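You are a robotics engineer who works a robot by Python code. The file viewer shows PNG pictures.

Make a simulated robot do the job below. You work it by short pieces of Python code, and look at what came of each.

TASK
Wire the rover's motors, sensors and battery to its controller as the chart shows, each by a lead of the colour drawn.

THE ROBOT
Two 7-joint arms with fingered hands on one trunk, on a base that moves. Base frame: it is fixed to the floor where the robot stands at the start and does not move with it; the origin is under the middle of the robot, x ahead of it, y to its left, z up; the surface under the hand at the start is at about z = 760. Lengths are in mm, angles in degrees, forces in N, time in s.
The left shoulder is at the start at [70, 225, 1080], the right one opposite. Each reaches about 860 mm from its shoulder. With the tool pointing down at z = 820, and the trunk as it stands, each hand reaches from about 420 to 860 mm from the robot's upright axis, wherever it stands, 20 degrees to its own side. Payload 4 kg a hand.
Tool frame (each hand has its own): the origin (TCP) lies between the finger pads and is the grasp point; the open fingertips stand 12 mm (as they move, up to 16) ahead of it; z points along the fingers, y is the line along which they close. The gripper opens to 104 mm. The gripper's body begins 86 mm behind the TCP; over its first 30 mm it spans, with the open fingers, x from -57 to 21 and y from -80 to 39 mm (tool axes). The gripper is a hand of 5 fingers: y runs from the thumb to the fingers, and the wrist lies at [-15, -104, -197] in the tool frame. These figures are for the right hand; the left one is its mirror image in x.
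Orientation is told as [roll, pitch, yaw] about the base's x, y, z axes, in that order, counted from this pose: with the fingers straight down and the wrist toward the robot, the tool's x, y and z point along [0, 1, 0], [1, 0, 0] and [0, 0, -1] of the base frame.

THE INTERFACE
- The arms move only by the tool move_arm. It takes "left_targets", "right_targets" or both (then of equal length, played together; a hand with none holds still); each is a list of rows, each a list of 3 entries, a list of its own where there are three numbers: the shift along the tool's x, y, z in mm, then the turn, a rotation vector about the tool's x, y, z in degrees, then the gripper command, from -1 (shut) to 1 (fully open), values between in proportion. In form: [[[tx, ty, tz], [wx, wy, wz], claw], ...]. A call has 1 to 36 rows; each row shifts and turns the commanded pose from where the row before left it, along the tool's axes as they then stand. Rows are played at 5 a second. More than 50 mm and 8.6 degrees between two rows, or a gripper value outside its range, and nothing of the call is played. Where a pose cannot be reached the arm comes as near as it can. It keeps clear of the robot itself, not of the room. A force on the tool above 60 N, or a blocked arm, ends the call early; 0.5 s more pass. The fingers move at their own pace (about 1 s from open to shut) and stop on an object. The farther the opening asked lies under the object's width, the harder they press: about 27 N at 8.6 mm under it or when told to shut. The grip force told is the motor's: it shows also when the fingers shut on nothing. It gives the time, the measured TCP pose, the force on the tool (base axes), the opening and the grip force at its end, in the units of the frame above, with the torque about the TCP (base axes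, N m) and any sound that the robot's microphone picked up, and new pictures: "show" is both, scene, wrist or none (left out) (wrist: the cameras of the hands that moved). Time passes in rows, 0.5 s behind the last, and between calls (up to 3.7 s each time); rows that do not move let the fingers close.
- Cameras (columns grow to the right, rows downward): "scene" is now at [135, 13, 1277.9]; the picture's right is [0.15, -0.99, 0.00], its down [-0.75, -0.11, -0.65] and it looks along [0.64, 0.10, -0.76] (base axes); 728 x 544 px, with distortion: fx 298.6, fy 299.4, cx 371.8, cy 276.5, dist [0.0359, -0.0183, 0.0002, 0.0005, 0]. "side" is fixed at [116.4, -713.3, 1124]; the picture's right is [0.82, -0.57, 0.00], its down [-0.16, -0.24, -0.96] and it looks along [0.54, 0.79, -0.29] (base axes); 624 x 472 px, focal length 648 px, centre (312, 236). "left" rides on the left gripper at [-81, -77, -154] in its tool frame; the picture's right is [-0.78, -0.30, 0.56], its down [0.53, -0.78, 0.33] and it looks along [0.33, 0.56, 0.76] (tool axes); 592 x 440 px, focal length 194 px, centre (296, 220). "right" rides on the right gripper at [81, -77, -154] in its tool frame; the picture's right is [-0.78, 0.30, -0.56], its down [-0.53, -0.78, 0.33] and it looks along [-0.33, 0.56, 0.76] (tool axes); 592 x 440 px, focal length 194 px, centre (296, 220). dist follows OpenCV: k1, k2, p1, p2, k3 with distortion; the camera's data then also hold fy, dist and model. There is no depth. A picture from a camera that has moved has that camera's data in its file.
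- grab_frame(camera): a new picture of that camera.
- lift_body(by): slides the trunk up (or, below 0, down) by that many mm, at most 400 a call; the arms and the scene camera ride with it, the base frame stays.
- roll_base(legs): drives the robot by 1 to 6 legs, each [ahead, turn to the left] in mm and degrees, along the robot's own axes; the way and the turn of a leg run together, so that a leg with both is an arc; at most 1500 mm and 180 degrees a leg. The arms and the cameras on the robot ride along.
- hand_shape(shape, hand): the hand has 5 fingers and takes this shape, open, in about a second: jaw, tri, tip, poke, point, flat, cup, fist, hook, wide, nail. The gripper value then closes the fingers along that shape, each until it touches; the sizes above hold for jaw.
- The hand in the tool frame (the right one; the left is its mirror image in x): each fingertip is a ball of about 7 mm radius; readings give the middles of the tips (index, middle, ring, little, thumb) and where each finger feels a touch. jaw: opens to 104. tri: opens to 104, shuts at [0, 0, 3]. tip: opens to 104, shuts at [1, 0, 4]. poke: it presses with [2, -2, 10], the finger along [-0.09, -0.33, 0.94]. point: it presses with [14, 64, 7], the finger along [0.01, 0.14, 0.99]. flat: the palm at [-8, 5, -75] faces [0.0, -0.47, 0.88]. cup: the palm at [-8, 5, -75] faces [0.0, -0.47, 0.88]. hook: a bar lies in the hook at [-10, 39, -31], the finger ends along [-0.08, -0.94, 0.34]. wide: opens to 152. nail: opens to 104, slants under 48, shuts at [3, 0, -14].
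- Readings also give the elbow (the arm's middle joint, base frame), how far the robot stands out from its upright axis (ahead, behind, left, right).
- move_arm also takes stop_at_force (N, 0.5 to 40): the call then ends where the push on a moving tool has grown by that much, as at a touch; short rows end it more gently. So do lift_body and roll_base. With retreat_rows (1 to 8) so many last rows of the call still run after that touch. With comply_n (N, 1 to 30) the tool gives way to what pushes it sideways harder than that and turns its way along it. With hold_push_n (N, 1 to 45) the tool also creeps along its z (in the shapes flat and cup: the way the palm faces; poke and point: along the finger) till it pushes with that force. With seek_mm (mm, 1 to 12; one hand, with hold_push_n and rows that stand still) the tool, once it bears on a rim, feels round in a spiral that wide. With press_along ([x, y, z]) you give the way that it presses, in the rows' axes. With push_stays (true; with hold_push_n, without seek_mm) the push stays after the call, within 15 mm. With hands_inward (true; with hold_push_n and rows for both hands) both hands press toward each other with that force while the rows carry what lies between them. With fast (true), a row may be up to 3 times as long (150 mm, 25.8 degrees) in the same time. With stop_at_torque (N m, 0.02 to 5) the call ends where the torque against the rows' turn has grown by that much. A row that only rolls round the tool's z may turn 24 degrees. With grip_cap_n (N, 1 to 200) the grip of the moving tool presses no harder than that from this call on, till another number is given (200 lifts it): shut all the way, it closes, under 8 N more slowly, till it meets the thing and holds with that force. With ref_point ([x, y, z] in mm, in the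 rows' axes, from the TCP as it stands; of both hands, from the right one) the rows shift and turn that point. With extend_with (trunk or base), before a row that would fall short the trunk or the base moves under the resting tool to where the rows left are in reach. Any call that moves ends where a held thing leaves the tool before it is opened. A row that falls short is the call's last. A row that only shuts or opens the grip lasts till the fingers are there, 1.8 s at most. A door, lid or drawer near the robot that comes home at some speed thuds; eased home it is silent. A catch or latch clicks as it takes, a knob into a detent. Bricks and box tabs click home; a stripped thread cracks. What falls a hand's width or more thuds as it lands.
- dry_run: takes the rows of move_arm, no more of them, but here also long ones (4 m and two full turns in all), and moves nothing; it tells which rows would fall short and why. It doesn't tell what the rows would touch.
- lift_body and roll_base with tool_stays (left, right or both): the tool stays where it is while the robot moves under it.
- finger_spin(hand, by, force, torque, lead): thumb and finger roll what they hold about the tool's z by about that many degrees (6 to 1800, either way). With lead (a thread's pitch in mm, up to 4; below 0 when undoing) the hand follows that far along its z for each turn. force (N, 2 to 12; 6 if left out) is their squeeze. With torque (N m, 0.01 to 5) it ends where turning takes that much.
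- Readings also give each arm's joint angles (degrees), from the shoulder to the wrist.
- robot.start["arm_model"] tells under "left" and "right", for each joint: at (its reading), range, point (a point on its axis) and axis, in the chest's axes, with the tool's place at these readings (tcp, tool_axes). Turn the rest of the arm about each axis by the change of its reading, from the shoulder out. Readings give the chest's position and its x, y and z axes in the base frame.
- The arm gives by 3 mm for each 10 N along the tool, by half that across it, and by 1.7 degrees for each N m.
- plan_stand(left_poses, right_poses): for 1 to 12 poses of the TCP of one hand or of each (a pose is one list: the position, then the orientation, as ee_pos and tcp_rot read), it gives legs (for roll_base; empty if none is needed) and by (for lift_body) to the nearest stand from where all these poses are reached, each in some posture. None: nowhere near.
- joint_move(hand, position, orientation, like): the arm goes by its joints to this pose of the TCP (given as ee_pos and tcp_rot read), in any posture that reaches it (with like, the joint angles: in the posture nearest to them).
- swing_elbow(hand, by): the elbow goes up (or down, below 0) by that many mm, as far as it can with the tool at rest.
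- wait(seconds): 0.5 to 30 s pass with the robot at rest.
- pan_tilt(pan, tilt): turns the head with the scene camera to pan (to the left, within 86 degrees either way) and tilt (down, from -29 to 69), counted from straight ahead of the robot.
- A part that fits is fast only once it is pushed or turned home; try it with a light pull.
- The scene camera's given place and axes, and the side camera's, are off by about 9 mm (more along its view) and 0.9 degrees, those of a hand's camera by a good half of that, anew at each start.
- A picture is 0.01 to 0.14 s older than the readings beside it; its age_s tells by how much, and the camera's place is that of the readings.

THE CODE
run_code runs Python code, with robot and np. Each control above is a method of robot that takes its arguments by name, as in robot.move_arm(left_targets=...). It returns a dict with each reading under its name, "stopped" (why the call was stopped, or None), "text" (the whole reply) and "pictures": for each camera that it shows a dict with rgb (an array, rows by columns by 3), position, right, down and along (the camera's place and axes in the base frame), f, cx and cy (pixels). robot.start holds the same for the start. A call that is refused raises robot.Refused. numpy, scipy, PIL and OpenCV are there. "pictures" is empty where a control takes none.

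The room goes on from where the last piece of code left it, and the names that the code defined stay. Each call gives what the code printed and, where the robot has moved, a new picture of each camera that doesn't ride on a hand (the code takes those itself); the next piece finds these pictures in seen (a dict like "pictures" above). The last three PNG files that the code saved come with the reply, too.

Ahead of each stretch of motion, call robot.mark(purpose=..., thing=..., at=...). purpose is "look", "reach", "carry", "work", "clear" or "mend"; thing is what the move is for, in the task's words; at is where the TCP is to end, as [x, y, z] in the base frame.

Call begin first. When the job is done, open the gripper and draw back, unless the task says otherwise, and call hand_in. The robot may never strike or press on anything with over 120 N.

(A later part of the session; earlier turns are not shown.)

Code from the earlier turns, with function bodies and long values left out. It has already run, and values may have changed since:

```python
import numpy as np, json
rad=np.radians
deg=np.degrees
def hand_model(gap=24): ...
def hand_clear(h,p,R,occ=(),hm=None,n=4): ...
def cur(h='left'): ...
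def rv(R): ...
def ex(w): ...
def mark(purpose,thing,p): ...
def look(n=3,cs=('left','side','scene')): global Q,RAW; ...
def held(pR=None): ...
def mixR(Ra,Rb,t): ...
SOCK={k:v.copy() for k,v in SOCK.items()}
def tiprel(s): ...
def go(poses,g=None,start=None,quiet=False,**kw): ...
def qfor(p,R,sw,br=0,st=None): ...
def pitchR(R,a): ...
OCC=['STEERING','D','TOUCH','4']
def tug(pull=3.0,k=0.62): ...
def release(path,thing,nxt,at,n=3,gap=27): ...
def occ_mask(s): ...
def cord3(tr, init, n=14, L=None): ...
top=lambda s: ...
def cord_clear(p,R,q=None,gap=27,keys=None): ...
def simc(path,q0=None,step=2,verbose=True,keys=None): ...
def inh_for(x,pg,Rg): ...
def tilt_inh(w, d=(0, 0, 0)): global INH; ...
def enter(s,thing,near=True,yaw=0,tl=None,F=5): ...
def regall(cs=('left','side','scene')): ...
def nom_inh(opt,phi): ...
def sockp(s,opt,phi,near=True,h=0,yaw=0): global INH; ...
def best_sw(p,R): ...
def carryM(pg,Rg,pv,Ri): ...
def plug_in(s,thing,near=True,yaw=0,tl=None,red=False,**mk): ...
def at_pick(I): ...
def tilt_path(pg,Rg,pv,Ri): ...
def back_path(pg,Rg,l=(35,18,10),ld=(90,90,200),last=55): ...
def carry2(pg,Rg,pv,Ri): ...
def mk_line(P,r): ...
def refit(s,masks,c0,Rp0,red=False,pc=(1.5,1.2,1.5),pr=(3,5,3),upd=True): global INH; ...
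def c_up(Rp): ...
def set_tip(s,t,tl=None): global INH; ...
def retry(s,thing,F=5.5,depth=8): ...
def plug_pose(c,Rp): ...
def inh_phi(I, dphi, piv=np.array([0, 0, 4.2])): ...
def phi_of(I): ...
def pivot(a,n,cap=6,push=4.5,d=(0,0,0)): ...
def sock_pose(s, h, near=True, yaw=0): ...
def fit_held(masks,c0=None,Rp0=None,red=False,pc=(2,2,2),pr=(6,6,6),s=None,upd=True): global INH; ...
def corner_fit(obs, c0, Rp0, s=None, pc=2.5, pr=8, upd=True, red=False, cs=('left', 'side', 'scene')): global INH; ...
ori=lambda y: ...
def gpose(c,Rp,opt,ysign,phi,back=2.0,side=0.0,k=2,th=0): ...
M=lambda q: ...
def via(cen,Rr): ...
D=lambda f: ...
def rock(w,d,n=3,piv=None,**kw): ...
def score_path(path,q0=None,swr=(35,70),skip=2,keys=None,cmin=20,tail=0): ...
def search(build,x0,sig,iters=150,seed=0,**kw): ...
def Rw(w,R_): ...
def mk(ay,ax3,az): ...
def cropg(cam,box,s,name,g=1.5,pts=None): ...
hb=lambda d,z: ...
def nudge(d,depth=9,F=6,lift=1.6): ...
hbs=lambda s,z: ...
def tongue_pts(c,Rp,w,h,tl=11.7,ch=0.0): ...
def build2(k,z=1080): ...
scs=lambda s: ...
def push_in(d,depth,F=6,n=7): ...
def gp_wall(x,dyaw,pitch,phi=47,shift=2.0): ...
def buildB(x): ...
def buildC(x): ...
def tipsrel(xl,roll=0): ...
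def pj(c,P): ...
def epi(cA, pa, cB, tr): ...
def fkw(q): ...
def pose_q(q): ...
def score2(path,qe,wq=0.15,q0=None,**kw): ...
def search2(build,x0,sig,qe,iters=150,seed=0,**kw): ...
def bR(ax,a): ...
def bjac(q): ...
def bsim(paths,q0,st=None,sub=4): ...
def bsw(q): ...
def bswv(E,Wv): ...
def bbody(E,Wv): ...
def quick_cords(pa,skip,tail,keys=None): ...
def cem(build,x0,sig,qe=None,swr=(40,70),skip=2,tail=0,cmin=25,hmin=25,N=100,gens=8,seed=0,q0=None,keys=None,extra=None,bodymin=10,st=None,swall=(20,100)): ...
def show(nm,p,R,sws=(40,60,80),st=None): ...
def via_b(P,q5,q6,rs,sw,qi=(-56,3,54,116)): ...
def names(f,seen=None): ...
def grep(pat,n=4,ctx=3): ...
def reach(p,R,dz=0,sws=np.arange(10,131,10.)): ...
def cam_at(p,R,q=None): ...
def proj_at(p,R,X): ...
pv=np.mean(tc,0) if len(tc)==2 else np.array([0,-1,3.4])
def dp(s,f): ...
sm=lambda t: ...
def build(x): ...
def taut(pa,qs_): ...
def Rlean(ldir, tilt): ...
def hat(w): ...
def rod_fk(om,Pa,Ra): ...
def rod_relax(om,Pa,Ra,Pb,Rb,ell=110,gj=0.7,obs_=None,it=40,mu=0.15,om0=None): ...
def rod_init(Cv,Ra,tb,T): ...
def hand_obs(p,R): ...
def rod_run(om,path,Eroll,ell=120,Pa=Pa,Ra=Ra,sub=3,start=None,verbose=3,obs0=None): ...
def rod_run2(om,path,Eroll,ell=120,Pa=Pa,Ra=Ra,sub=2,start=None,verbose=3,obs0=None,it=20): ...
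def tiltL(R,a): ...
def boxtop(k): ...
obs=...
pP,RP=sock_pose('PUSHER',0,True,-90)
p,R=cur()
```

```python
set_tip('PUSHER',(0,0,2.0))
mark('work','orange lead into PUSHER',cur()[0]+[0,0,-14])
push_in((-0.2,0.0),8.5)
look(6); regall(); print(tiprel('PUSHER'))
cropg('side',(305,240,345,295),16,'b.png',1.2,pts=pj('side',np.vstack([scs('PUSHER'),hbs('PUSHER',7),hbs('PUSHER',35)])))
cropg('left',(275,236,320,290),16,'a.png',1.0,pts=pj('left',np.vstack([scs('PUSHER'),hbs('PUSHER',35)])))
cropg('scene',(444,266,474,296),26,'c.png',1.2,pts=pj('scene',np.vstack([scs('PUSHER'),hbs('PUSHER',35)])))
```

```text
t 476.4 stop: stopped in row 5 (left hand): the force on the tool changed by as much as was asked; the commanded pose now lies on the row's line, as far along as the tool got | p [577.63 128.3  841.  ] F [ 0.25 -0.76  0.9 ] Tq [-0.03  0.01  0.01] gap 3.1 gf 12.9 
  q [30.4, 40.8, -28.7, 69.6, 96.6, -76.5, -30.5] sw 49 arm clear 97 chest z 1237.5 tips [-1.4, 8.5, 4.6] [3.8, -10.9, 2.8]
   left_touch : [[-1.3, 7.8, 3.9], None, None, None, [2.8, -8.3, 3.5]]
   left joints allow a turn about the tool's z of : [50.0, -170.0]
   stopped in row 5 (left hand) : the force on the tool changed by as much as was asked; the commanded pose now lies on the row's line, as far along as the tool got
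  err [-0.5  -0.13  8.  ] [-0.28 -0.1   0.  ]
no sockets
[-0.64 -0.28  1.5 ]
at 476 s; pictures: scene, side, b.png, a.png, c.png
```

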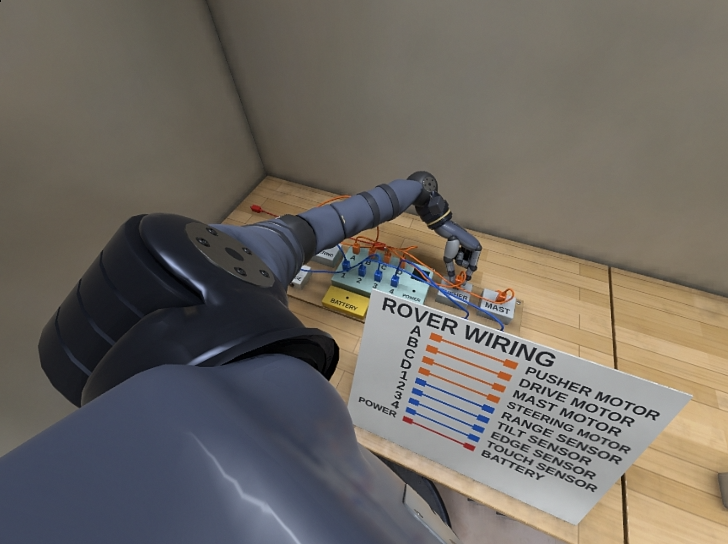

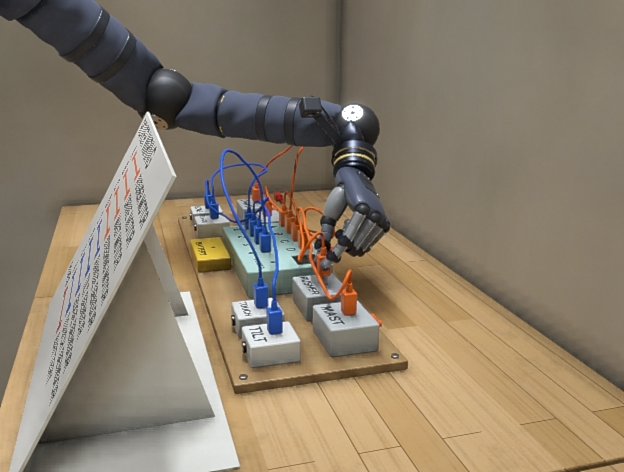

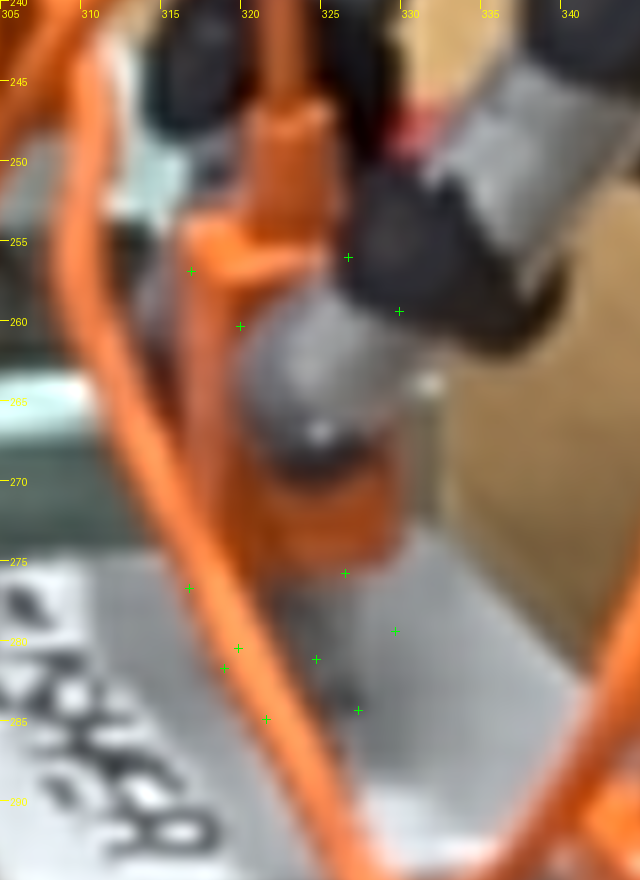

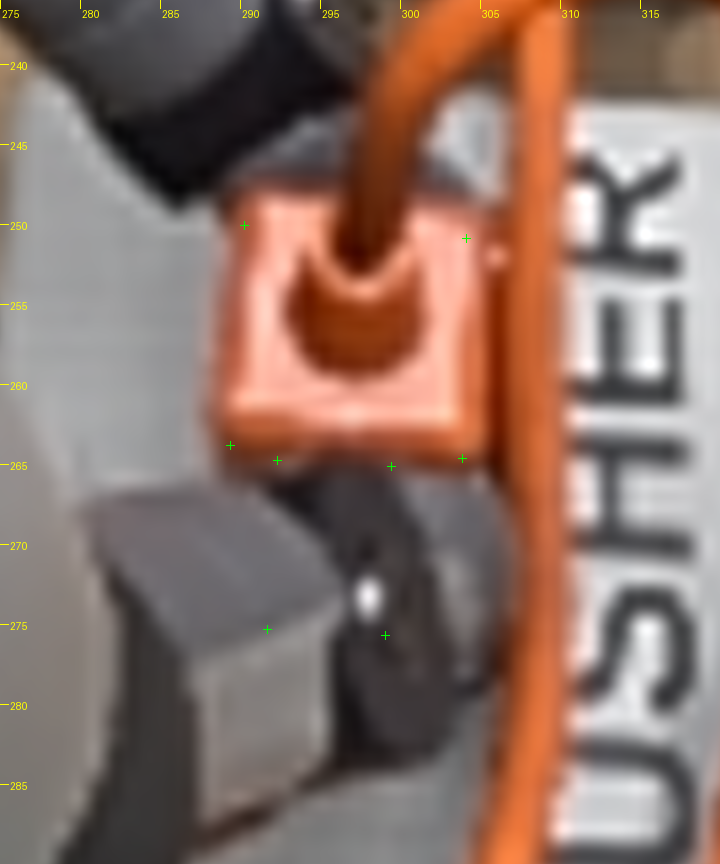

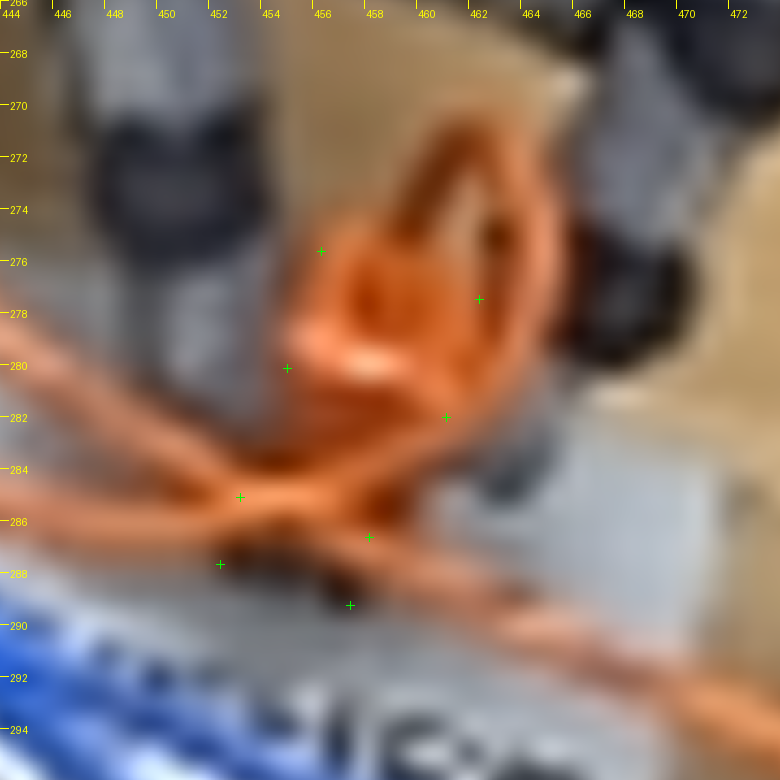

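```python
set_tip('PUSHER',(0,1.1,0.5))
nudge((0.1,-1.2),depth=7,lift=1.2)
look(6); regall(); print(tiprel('PUSHER'))
cropg('side',(305,240,345,295),16,'b.png',1.2,pts=pj('side',np.vstack([scs('PUSHER'),hbs('PUSHER',7),hbs('PUSHER',35)])))
cropg('left',(275,236,320,290),16,'a.png',1.0,pts=pj('left',np.vstack([scs('PUSHER'),hbs('PUSHER',35)])))
cropg('scene',(444,266,474,296),26,'c.png',1.2,pts=pj('scene',np.vstack([scs('PUSHER'),hbs('PUSHER',35)])))
```

```text
t 478.3 stop: stopped in row 7 (left hand): the force on the tool changed by as much as was asked; the commanded pose now lies on the row's line, as far along as the tool got | p [577.63 127.35 840.8 ] F [-0.92  0.54  2.4 ] Tq [-0.03  0.01  0.01] gap 3.1 gf 12.8 
  q [30.6, 40.6, -28.7, 69.4, 96.4, -76.6, -30.5] sw 49 arm clear 96 chest z 1237.5 tips [-1.4, 8.5, 4.6] [3.8, -10.9, 2.8]
   left_touch : [[-1.4, 6.5, 4.7], None, None, None, [2.9, -7.3, 3.6]]
   left joints allow a turn about the tool's z of : [50.0, -170.0]
   stopped in row 7 (left hand) : the force on the tool changed by as much as was asked; the commanded pose now lies on the row's line, as far along as the tool got
  err [-0.1   0.25  6.8 ] [ 0.13 -0.06  0.1 ]
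no sockets
[0.03 0.22 0.3 ]
at 478 s; pictures: scene, side, b.png, a.png, c.png
```

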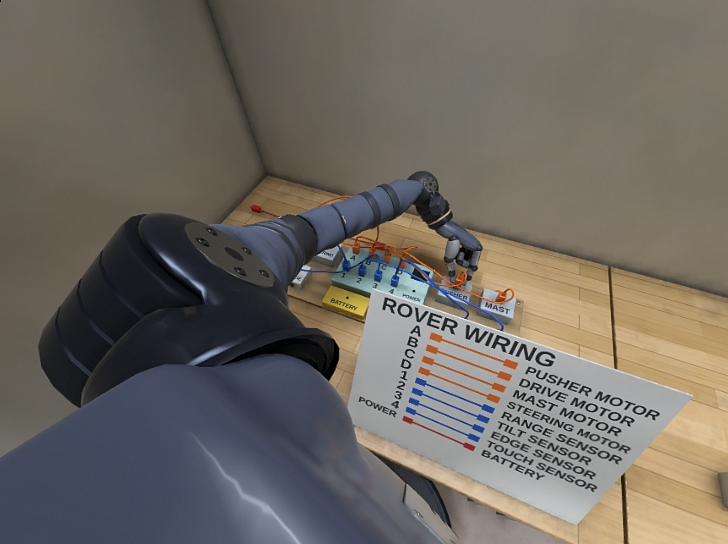

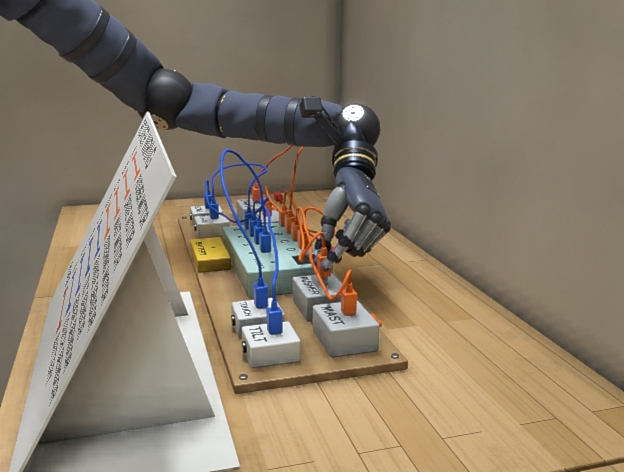

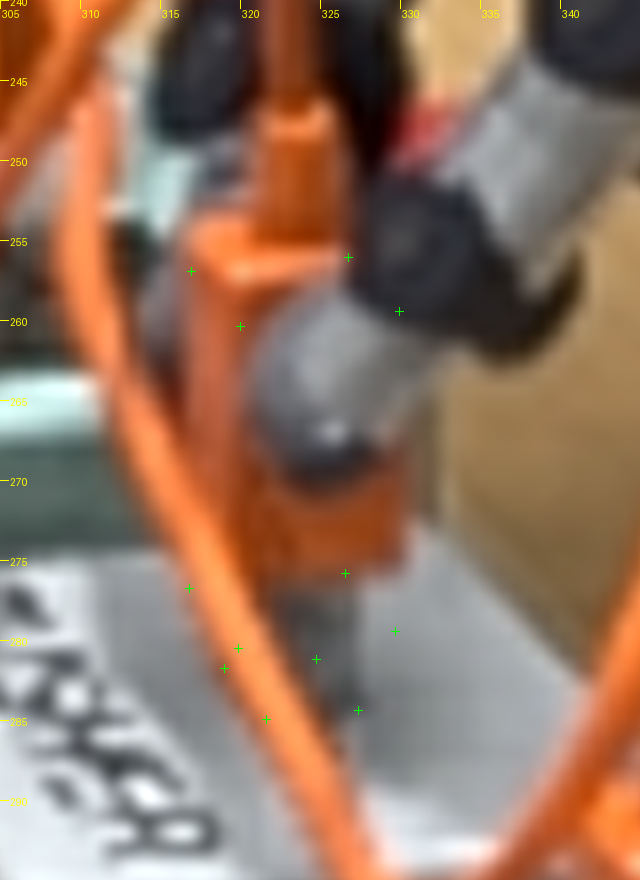

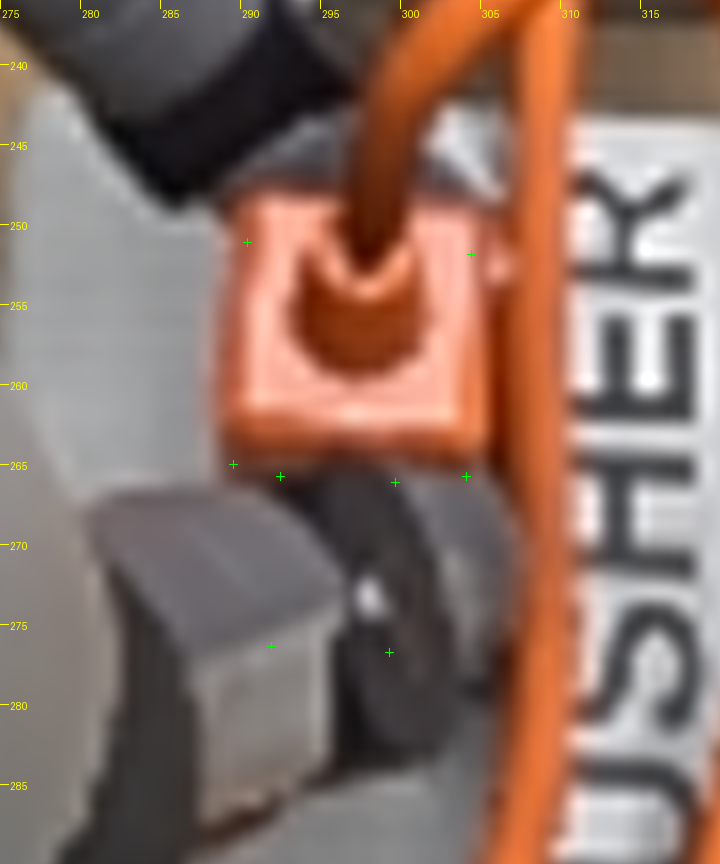

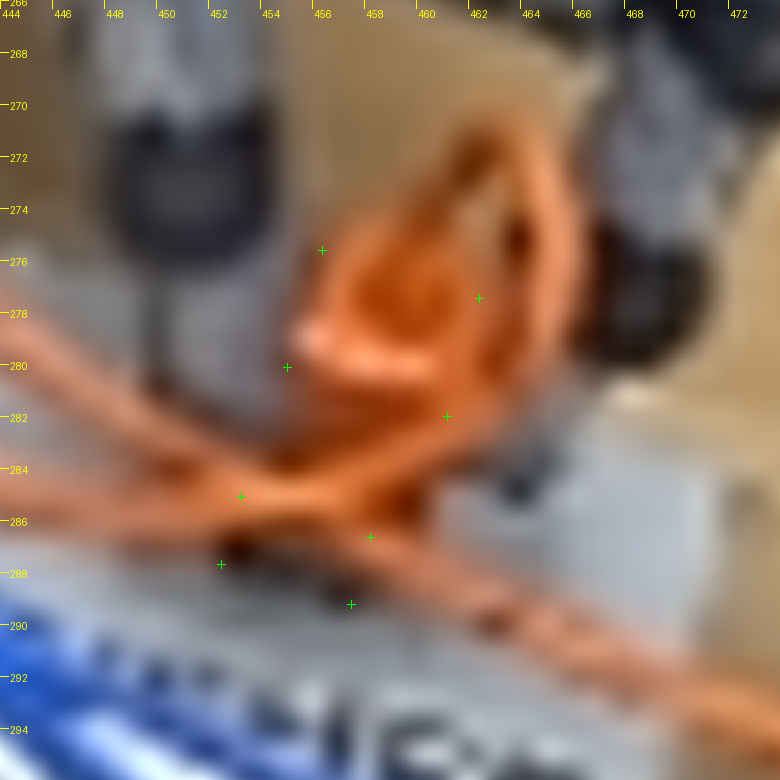

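```python
set_tip('PUSHER',(0.8,-0.45,0.3))
nudge((-0.8,0.45),depth=7,lift=1.4)
look(6); regall(); print(tiprel('PUSHER'))
cropg('side',(305,240,345,295),16,'b.png',1.2,pts=pj('side',np.vstack([scs('PUSHER'),hbs('PUSHER',7),hbs('PUSHER',35)])))
cropg('left',(275,236,320,290),16,'a.png',1.0,pts=pj('left',np.vstack([scs('PUSHER'),hbs('PUSHER',35)])))
cropg('scene',(444,266,474,296),26,'c.png',1.2,pts=pj('scene',np.vstack([scs('PUSHER'),hbs('PUSHER',35)])))
```

```text
t 480.1 stop: stopped in row 7 (left hand): the force on the tool changed by as much as was asked; the commanded pose now lies on the row's line, as far along as the tool got | p [577.09 127.7  840.8 ] F [-0.57 -0.19  1.8 ] Tq [-0.02  0.03 -0.01] gap 3.1 gf 12.7 
  q [30.5, 40.6, -28.6, 69.6, 96.4, -76.5, -30.5] sw 49 arm clear 97 chest z 1237.5 tips [-1.4, 8.5, 4.6] [3.8, -10.9, 2.8]
   left_touch : [[-1.1, 6.4, 3.9], None, None, None, [2.5, -7.7, 3.2]]
   left joints allow a turn about the tool's z of : [50.0, -170.0]
   stopped in row 7 (left hand) : the force on the tool changed by as much as was asked; the commanded pose now lies on the row's line, as far along as the tool got
  err [ 0.26 -0.1   7.  ] [-0.   0.  -0.1]
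no sockets
[ 0.26 -0.1   0.3 ]
at 480 s; pictures: scene, side, b.png, a.png, c.png
```

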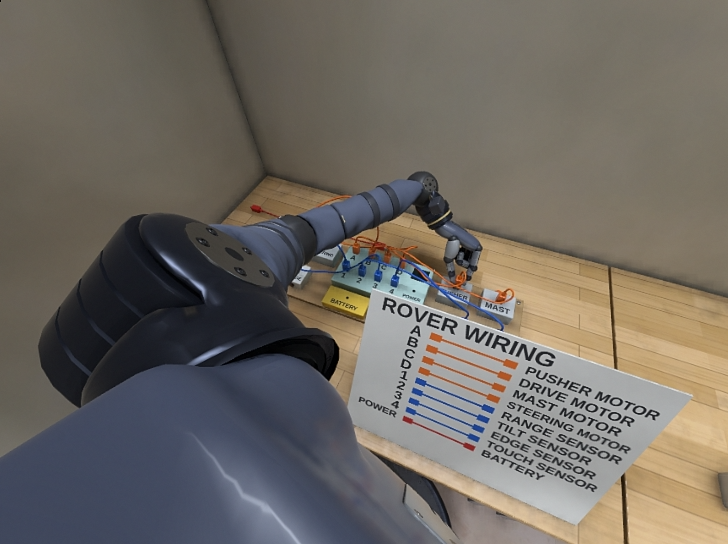

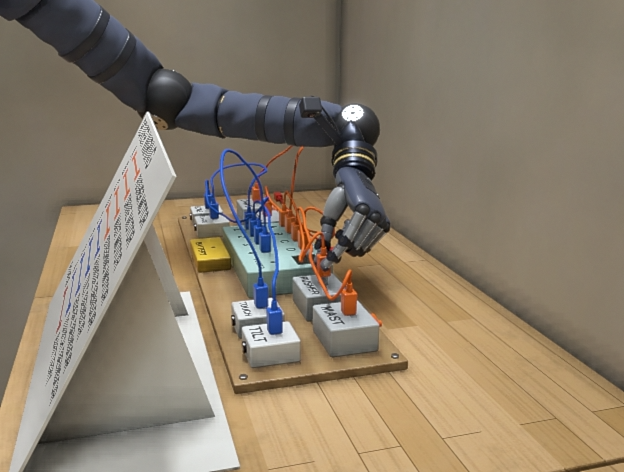

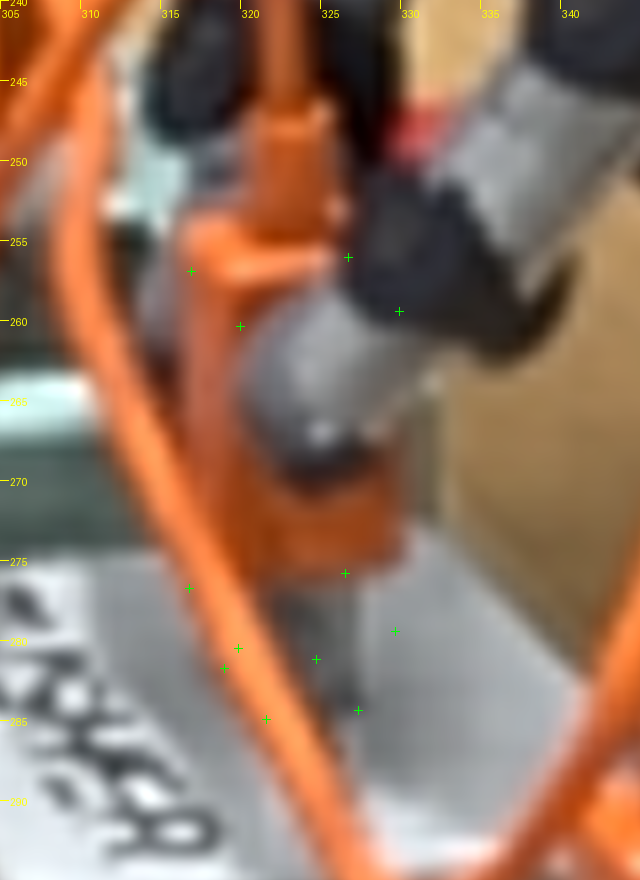

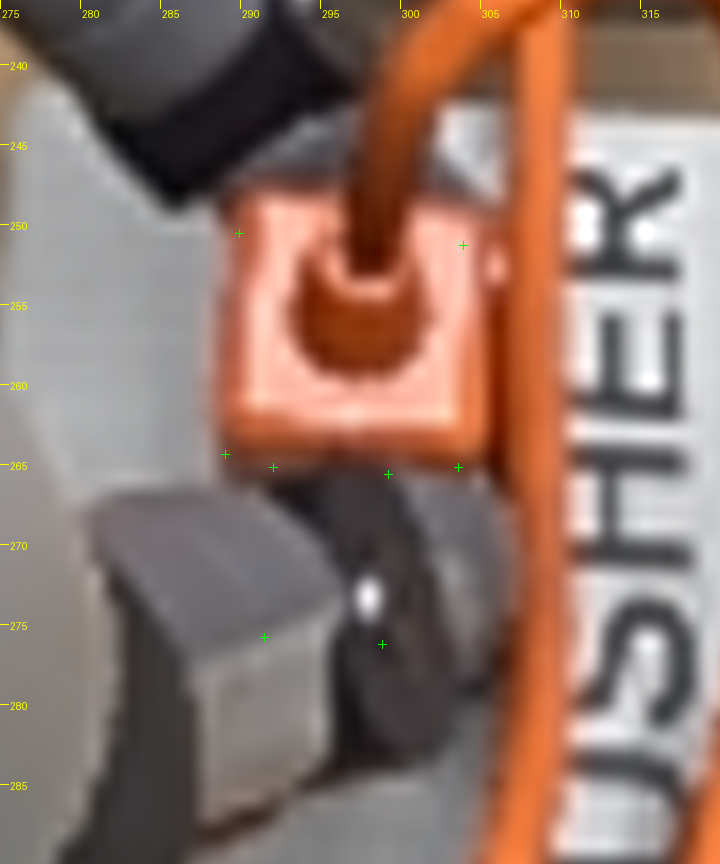

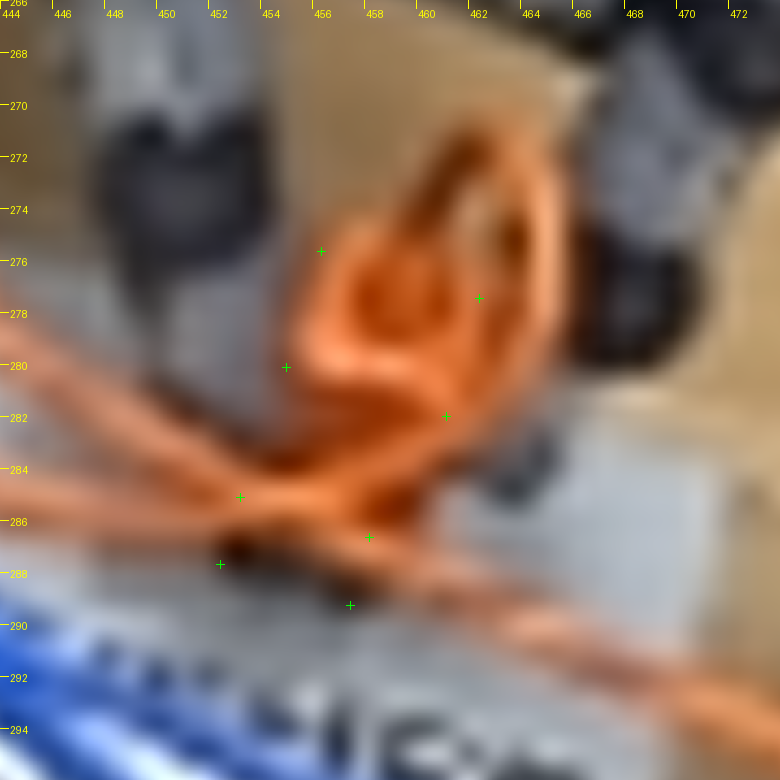

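```python
p,R=cur(); rock((0,2.0,0),(0,0,2.6),2,p+R@pv)
look(12); regall(); print(tiprel('PUSHER'))
cropg('side',(312,266,336,292),32,'b.png',1.5,pts=pj('side',np.vstack([scs('PUSHER'),hbs('PUSHER',14)])))
cropg('left',(275,236,320,290),16,'a.png',1.0,pts=pj('left',np.vstack([scs('PUSHER'),hbs('PUSHER',42)])))
cropg('scene',(448,272,466,294),36,'c.png',1.5,pts=pj('scene',np.vstack([scs('PUSHER'),hbs('PUSHER',42)])))
```

```text
t 480.9 stop: None | p [577.41 128.33 841.9 ] F [ 0.79  0.48 -0.3 ] Tq [0.   0.   0.01] gap 3.1 gf 13.2 
  q [31.2, 40.1, -28.6, 67.8, 97.4, -78.1, -30.3] sw 48 arm clear 94 chest z 1237.5 tips [-1.4, 8.5, 4.6] [3.8, -10.9, 2.8]
   left_touch : [[-0.6, 7.5, 4.0], None, None, None, [3.7, -8.0, 3.1]]
   left joints allow a turn about the tool's z of : [50.0, -170.0]
  err [ 0.24  0.63 -1.42] [-0.13  0.18 -0.04]
no sockets
[-0.66  0.46  1.43]
at 481 s; pictures: scene, side, b.png, a.png, c.png
```

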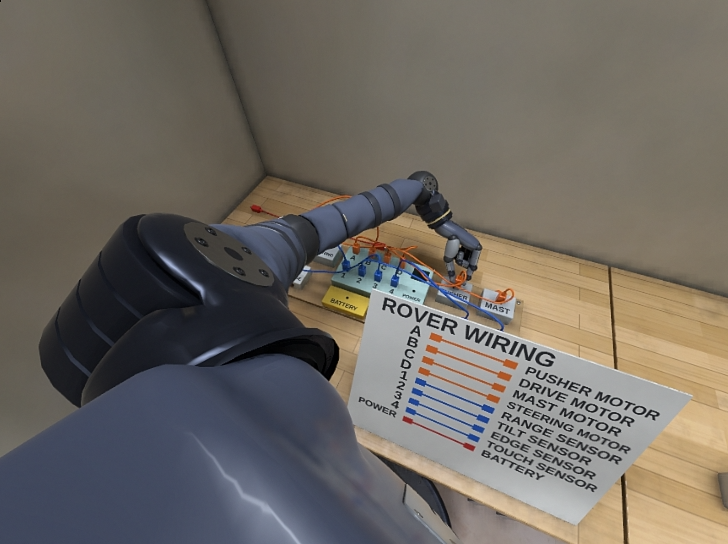

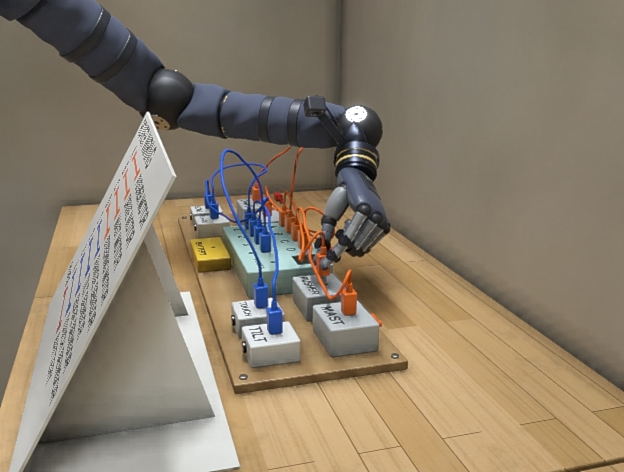

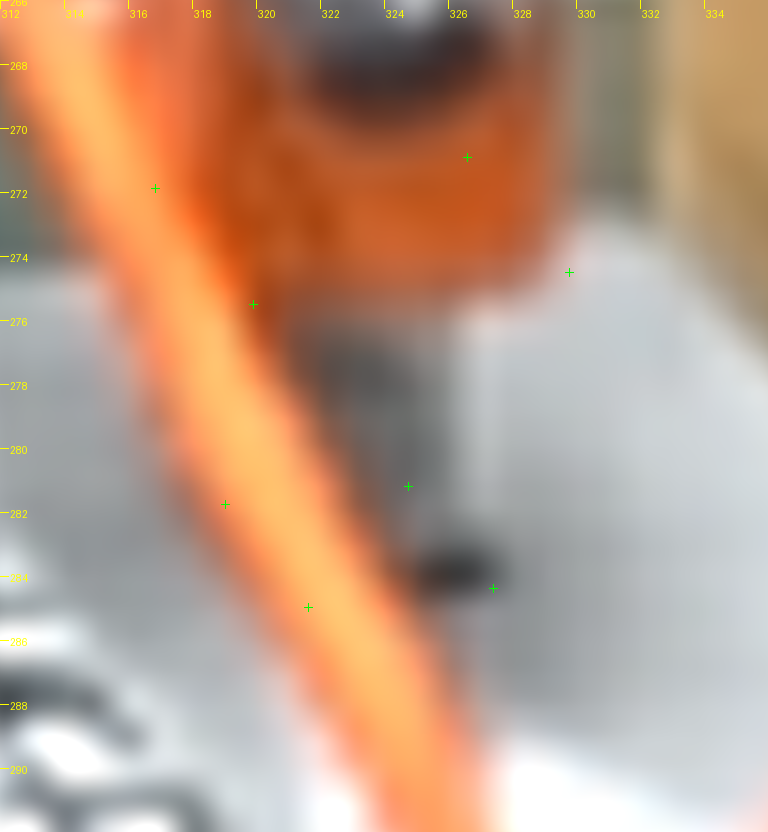

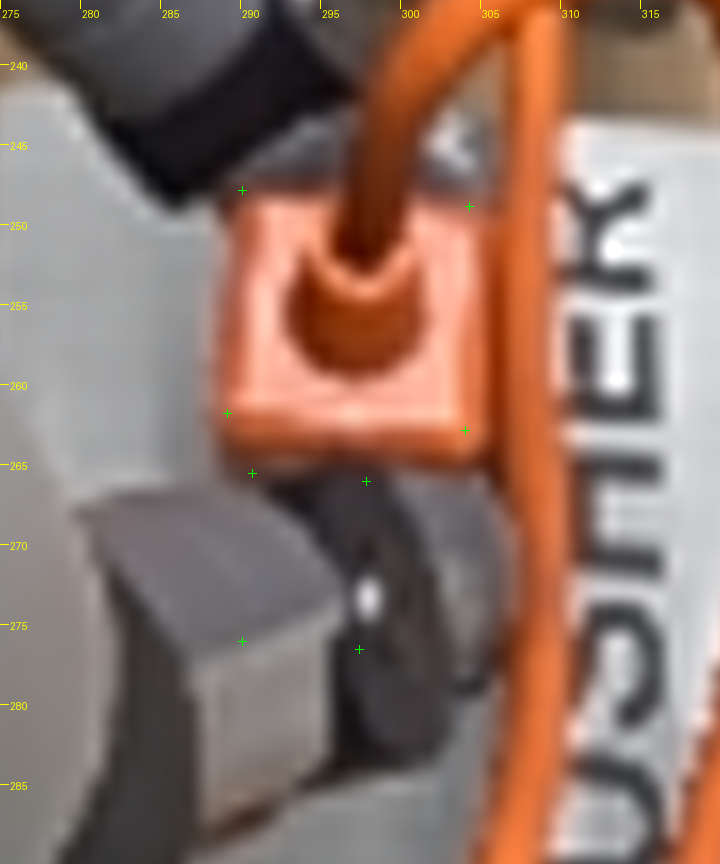

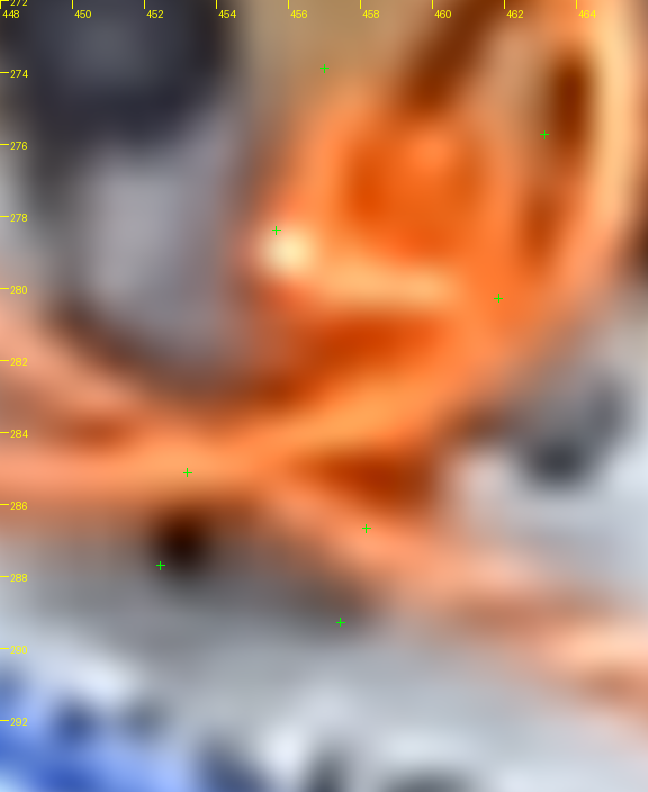

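```python
set_tip('PUSHER',(-1.0,-0.1,1.4))
p,R=cur(); d=np.array([1.0,0.1,0]); go([(p+d,R)]+[(p+d+[0,0,-8*(i+1)/6],R) for i in range(6)],stop_at_force=6)
look(8); regall(); print(tiprel('PUSHER'))
cropg('side',(305,240,345,295),16,'b.png',1.3,pts=pj('side',np.vstack([scs('PUSHER'),hbs('PUSHER',7),hbs('PUSHER',35)])))
cropg('scene',(448,272,466,294),36,'c.png',1.5,pts=pj('scene',np.vstack([scs('PUSHER'),hbs('PUSHER',35)])))
```

```text
t 482.6 stop: stopped in row 6 (left hand): the force on the tool changed by as much as was asked; the commanded pose now lies on the row's line, as far along as the tool got | p [577.44 128.87 840.3 ] F [-0.    0.32  2.  ] Tq [ 0.01 -0.01  0.  ] gap 3.1 gf 12.9 
  q [31.3, 39.9, -28.6, 67.2, 97.3, -78.2, -30.7] sw 48 arm clear 93 chest z 1237.5 tips [-1.4, 8.5, 4.6] [3.8, -10.9, 2.8]
   left_touch : [[-1.3, 7.1, 3.9], None, None, None, [2.9, -7.6, 2.7]]
   left joints allow a turn about the tool's z of : [50.0, -170.0]
   stopped in row 6 (left hand) : the force on the tool changed by as much as was asked; the commanded pose now lies on the row's line, as far along as the tool got
  err [-0.97  0.44  6.4 ] [-0.09 -0.03  0.1 ]
no sockets
[-0.95  0.38 -0.2 ]
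at 483 s; pictures: scene, side, b.png, c.png
```

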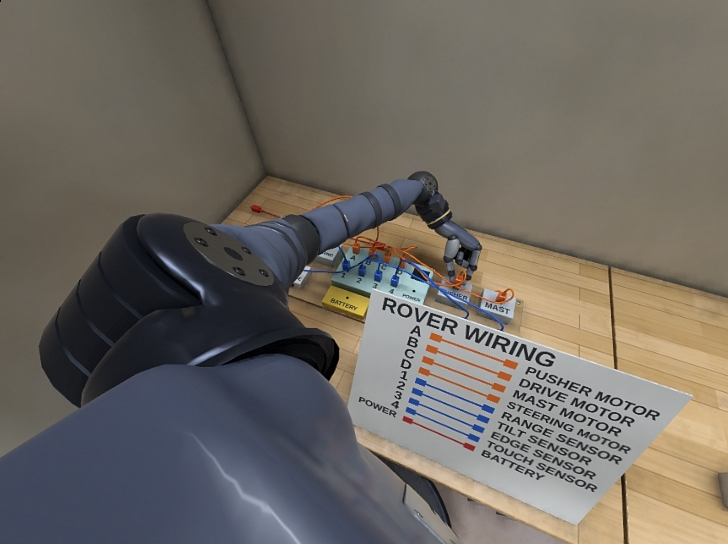

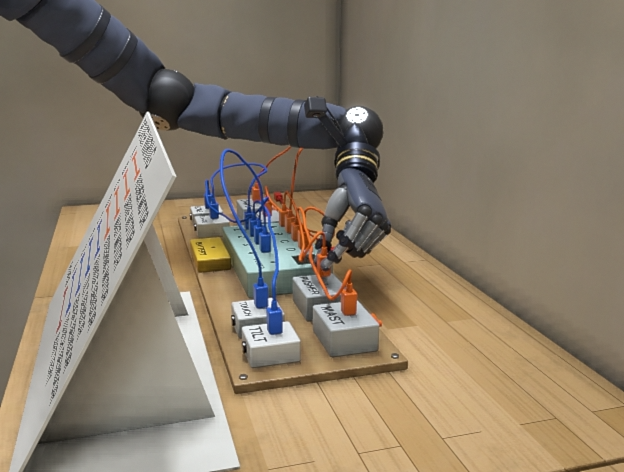

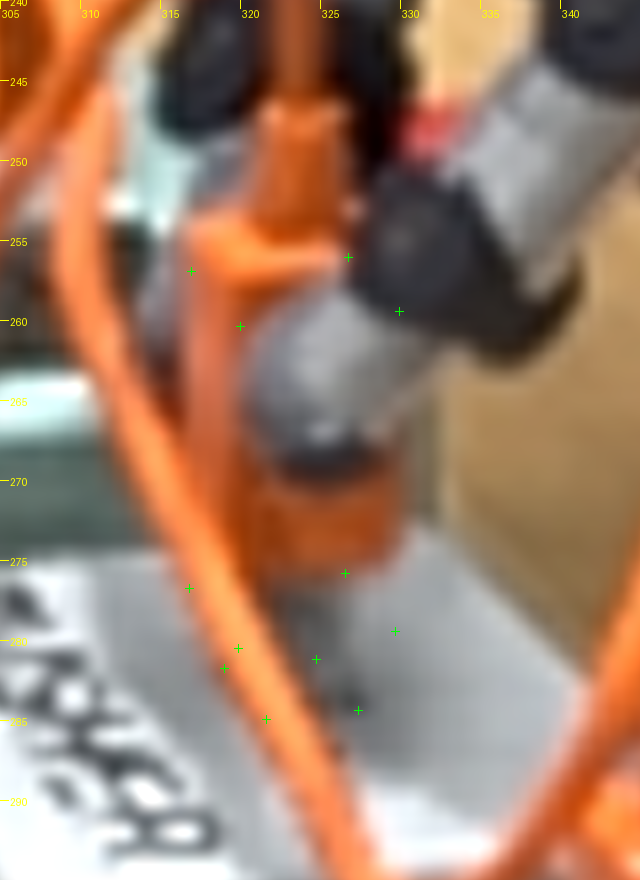

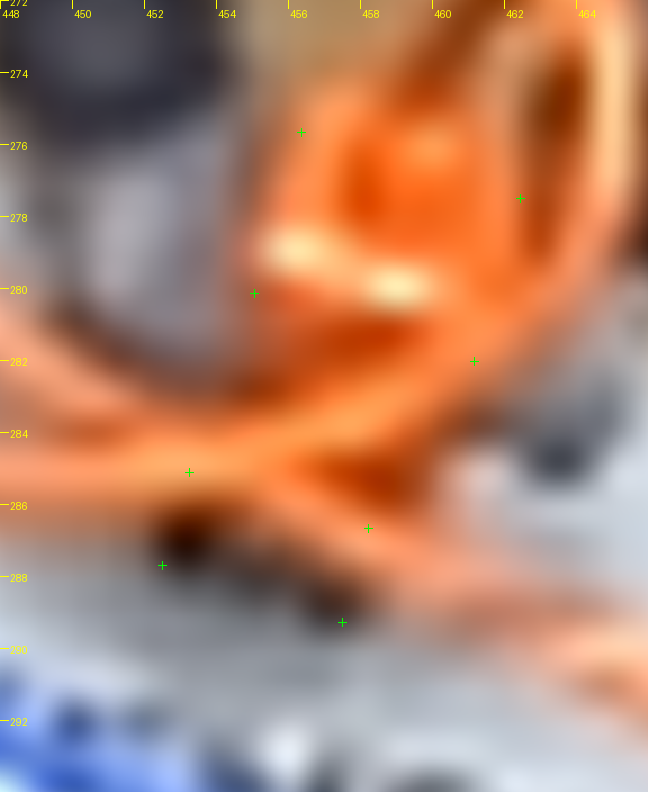

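```python
look(24); regall()
Pts=np.vstack([scs('PUSHER'),hbs('PUSHER',12.3),hbs('PUSHER',40.3),[SOCK['PUSHER']+[0,0,50]]])
cropg('left',(284,242,310,270),32,'a.png',0.9,pts=pj('left',Pts))
cropg('scene',(449,270,467,292),40,'c.png',1.2,pts=pj('scene',Pts))
cropg('side',(312,243,336,289),20,'b.png',1.3,pts=pj('side',Pts))
print(pj('left',Pts).round(1).tolist()); print(pj('scene',Pts).round(1).tolist()); print(pj('side',Pts).round(1).tolist())
```

```text
no sockets
[[291.1, 275.5], [291.7, 265.0], [298.8, 265.5], [298.5, 276.0], [289.0, 272.4], [289.8, 259.5], [302.4, 260.4], [302.1, 273.2], [290.3, 261.7], [291.2, 247.8], [305.4, 248.8], [305.1, 262.7], [298.9, 250.5]]
[[453.3, 285.1], [458.2, 286.7], [457.5, 289.3], [452.5, 287.7], [454.2, 281.2], [460.1, 283.0], [458.9, 287.5], [452.9, 285.6], [456.9, 274.3], [463.0, 276.2], [461.7, 280.7], [455.6, 278.8], [460.3, 275.0]]
[[324.8, 281.2], [327.4, 284.4], [321.6, 285.0], [319.0, 281.8], [326.6, 272.1], [329.8, 275.7], [319.9, 276.7], [316.9, 273.1], [326.8, 252.3], [330.0, 255.6], [320.1, 256.5], [317.0, 253.2], [323.5, 247.4]]
at 483 s; pictures: a.png, c.png, b.png
```

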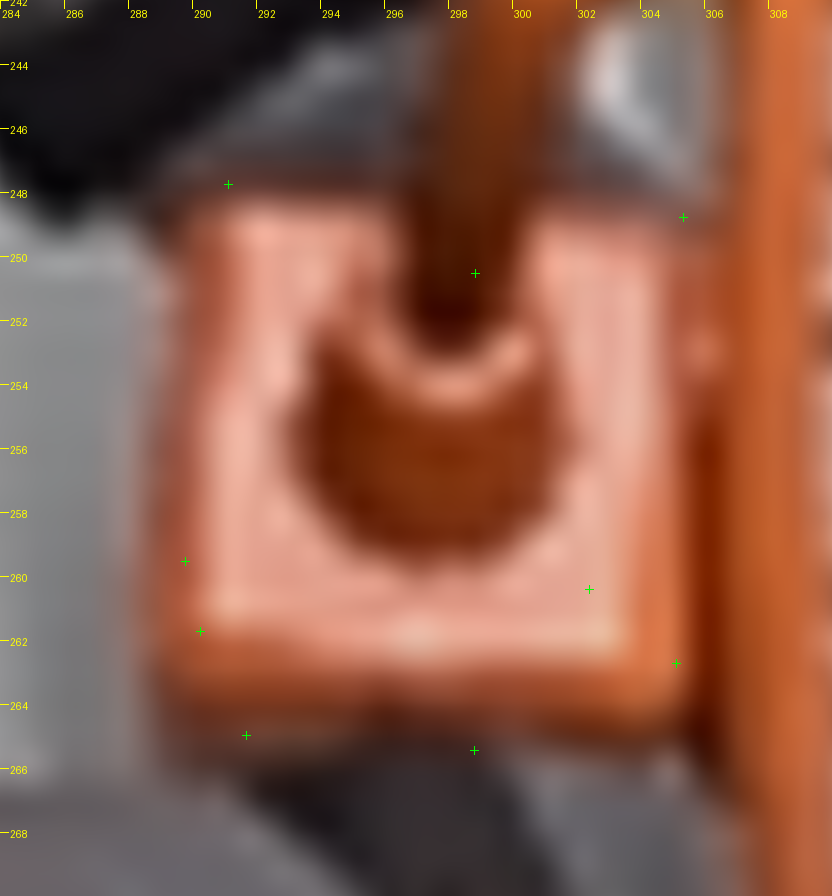

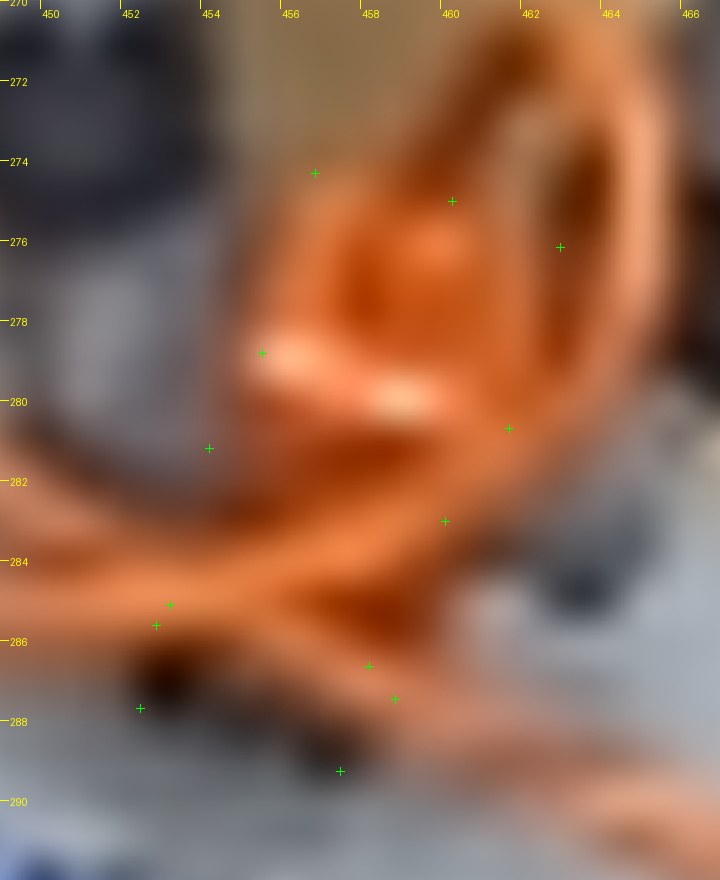

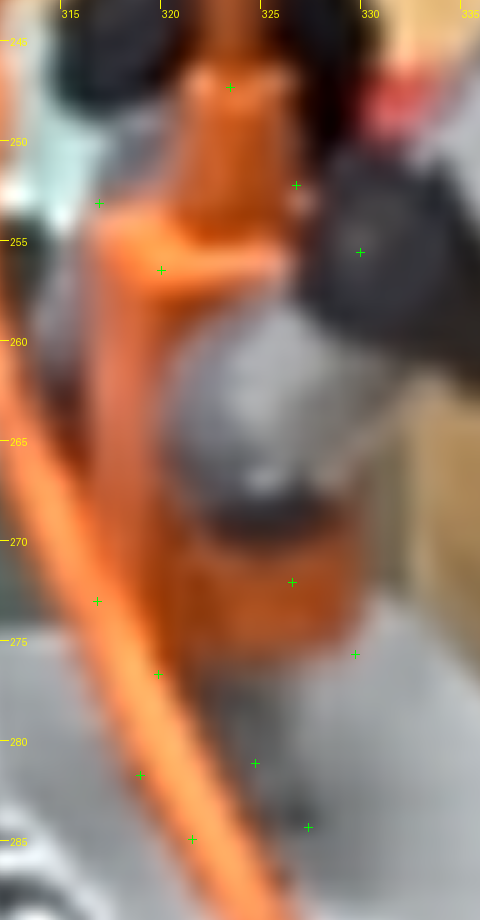

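```python
p,R=cur(); piv=p+R@pv; E=ex(rad(np.array([2.0,-1.1,0]))); p1=piv+E@(p-piv)+[0.2,0.3,2.6]; R1=E@R
go([(p+[0,0,2.0],R),(p1,R1),(p1,R1)]+[(p1+[0,0,-9*(i+1)/6],R1) for i in range(6)],stop_at_force=6)
look(12); regall()
Pts=np.vstack([scs('PUSHER'),hbs('PUSHER',12.3),hbs('PUSHER',40.3),[SOCK['PUSHER']+[0,0,50]]])
cropg('left',(284,242,310,270),28,'a.png',0.9,pts=pj('left',Pts))
cropg('scene',(449,270,467,292),36,'c.png',1.2,pts=pj('scene',Pts))
cropg('side',(312,243,336,289),18,'b.png',1.3,pts=pj('side',Pts))
```

```text
t 484.8 stop: None | p [578.13 128.99 834.9 ] F [0.25 1.14 2.6 ] Tq [0.04 0.   0.02] gap 3.1 gf 13.0 
  q [31.5, 39.9, -29.5, 67.9, 95.2, -77.3, -29.7] sw 49 arm clear 92 chest z 1237.6 tips [-1.4, 8.5, 4.6] [3.6, -11.3, 3.0]
   left_touch : [[-1.0, 8.3, 3.6], None, None, None, [2.3, -8.1, 3.8]]
   left joints allow a turn about the tool's z of : [50.0, -170.0]
  err [ 0.54 -0.1   0.95] [-0.08 -0.13  0.02]
no sockets
at 485 s; pictures: scene, side, a.png, c.png, b.png
```

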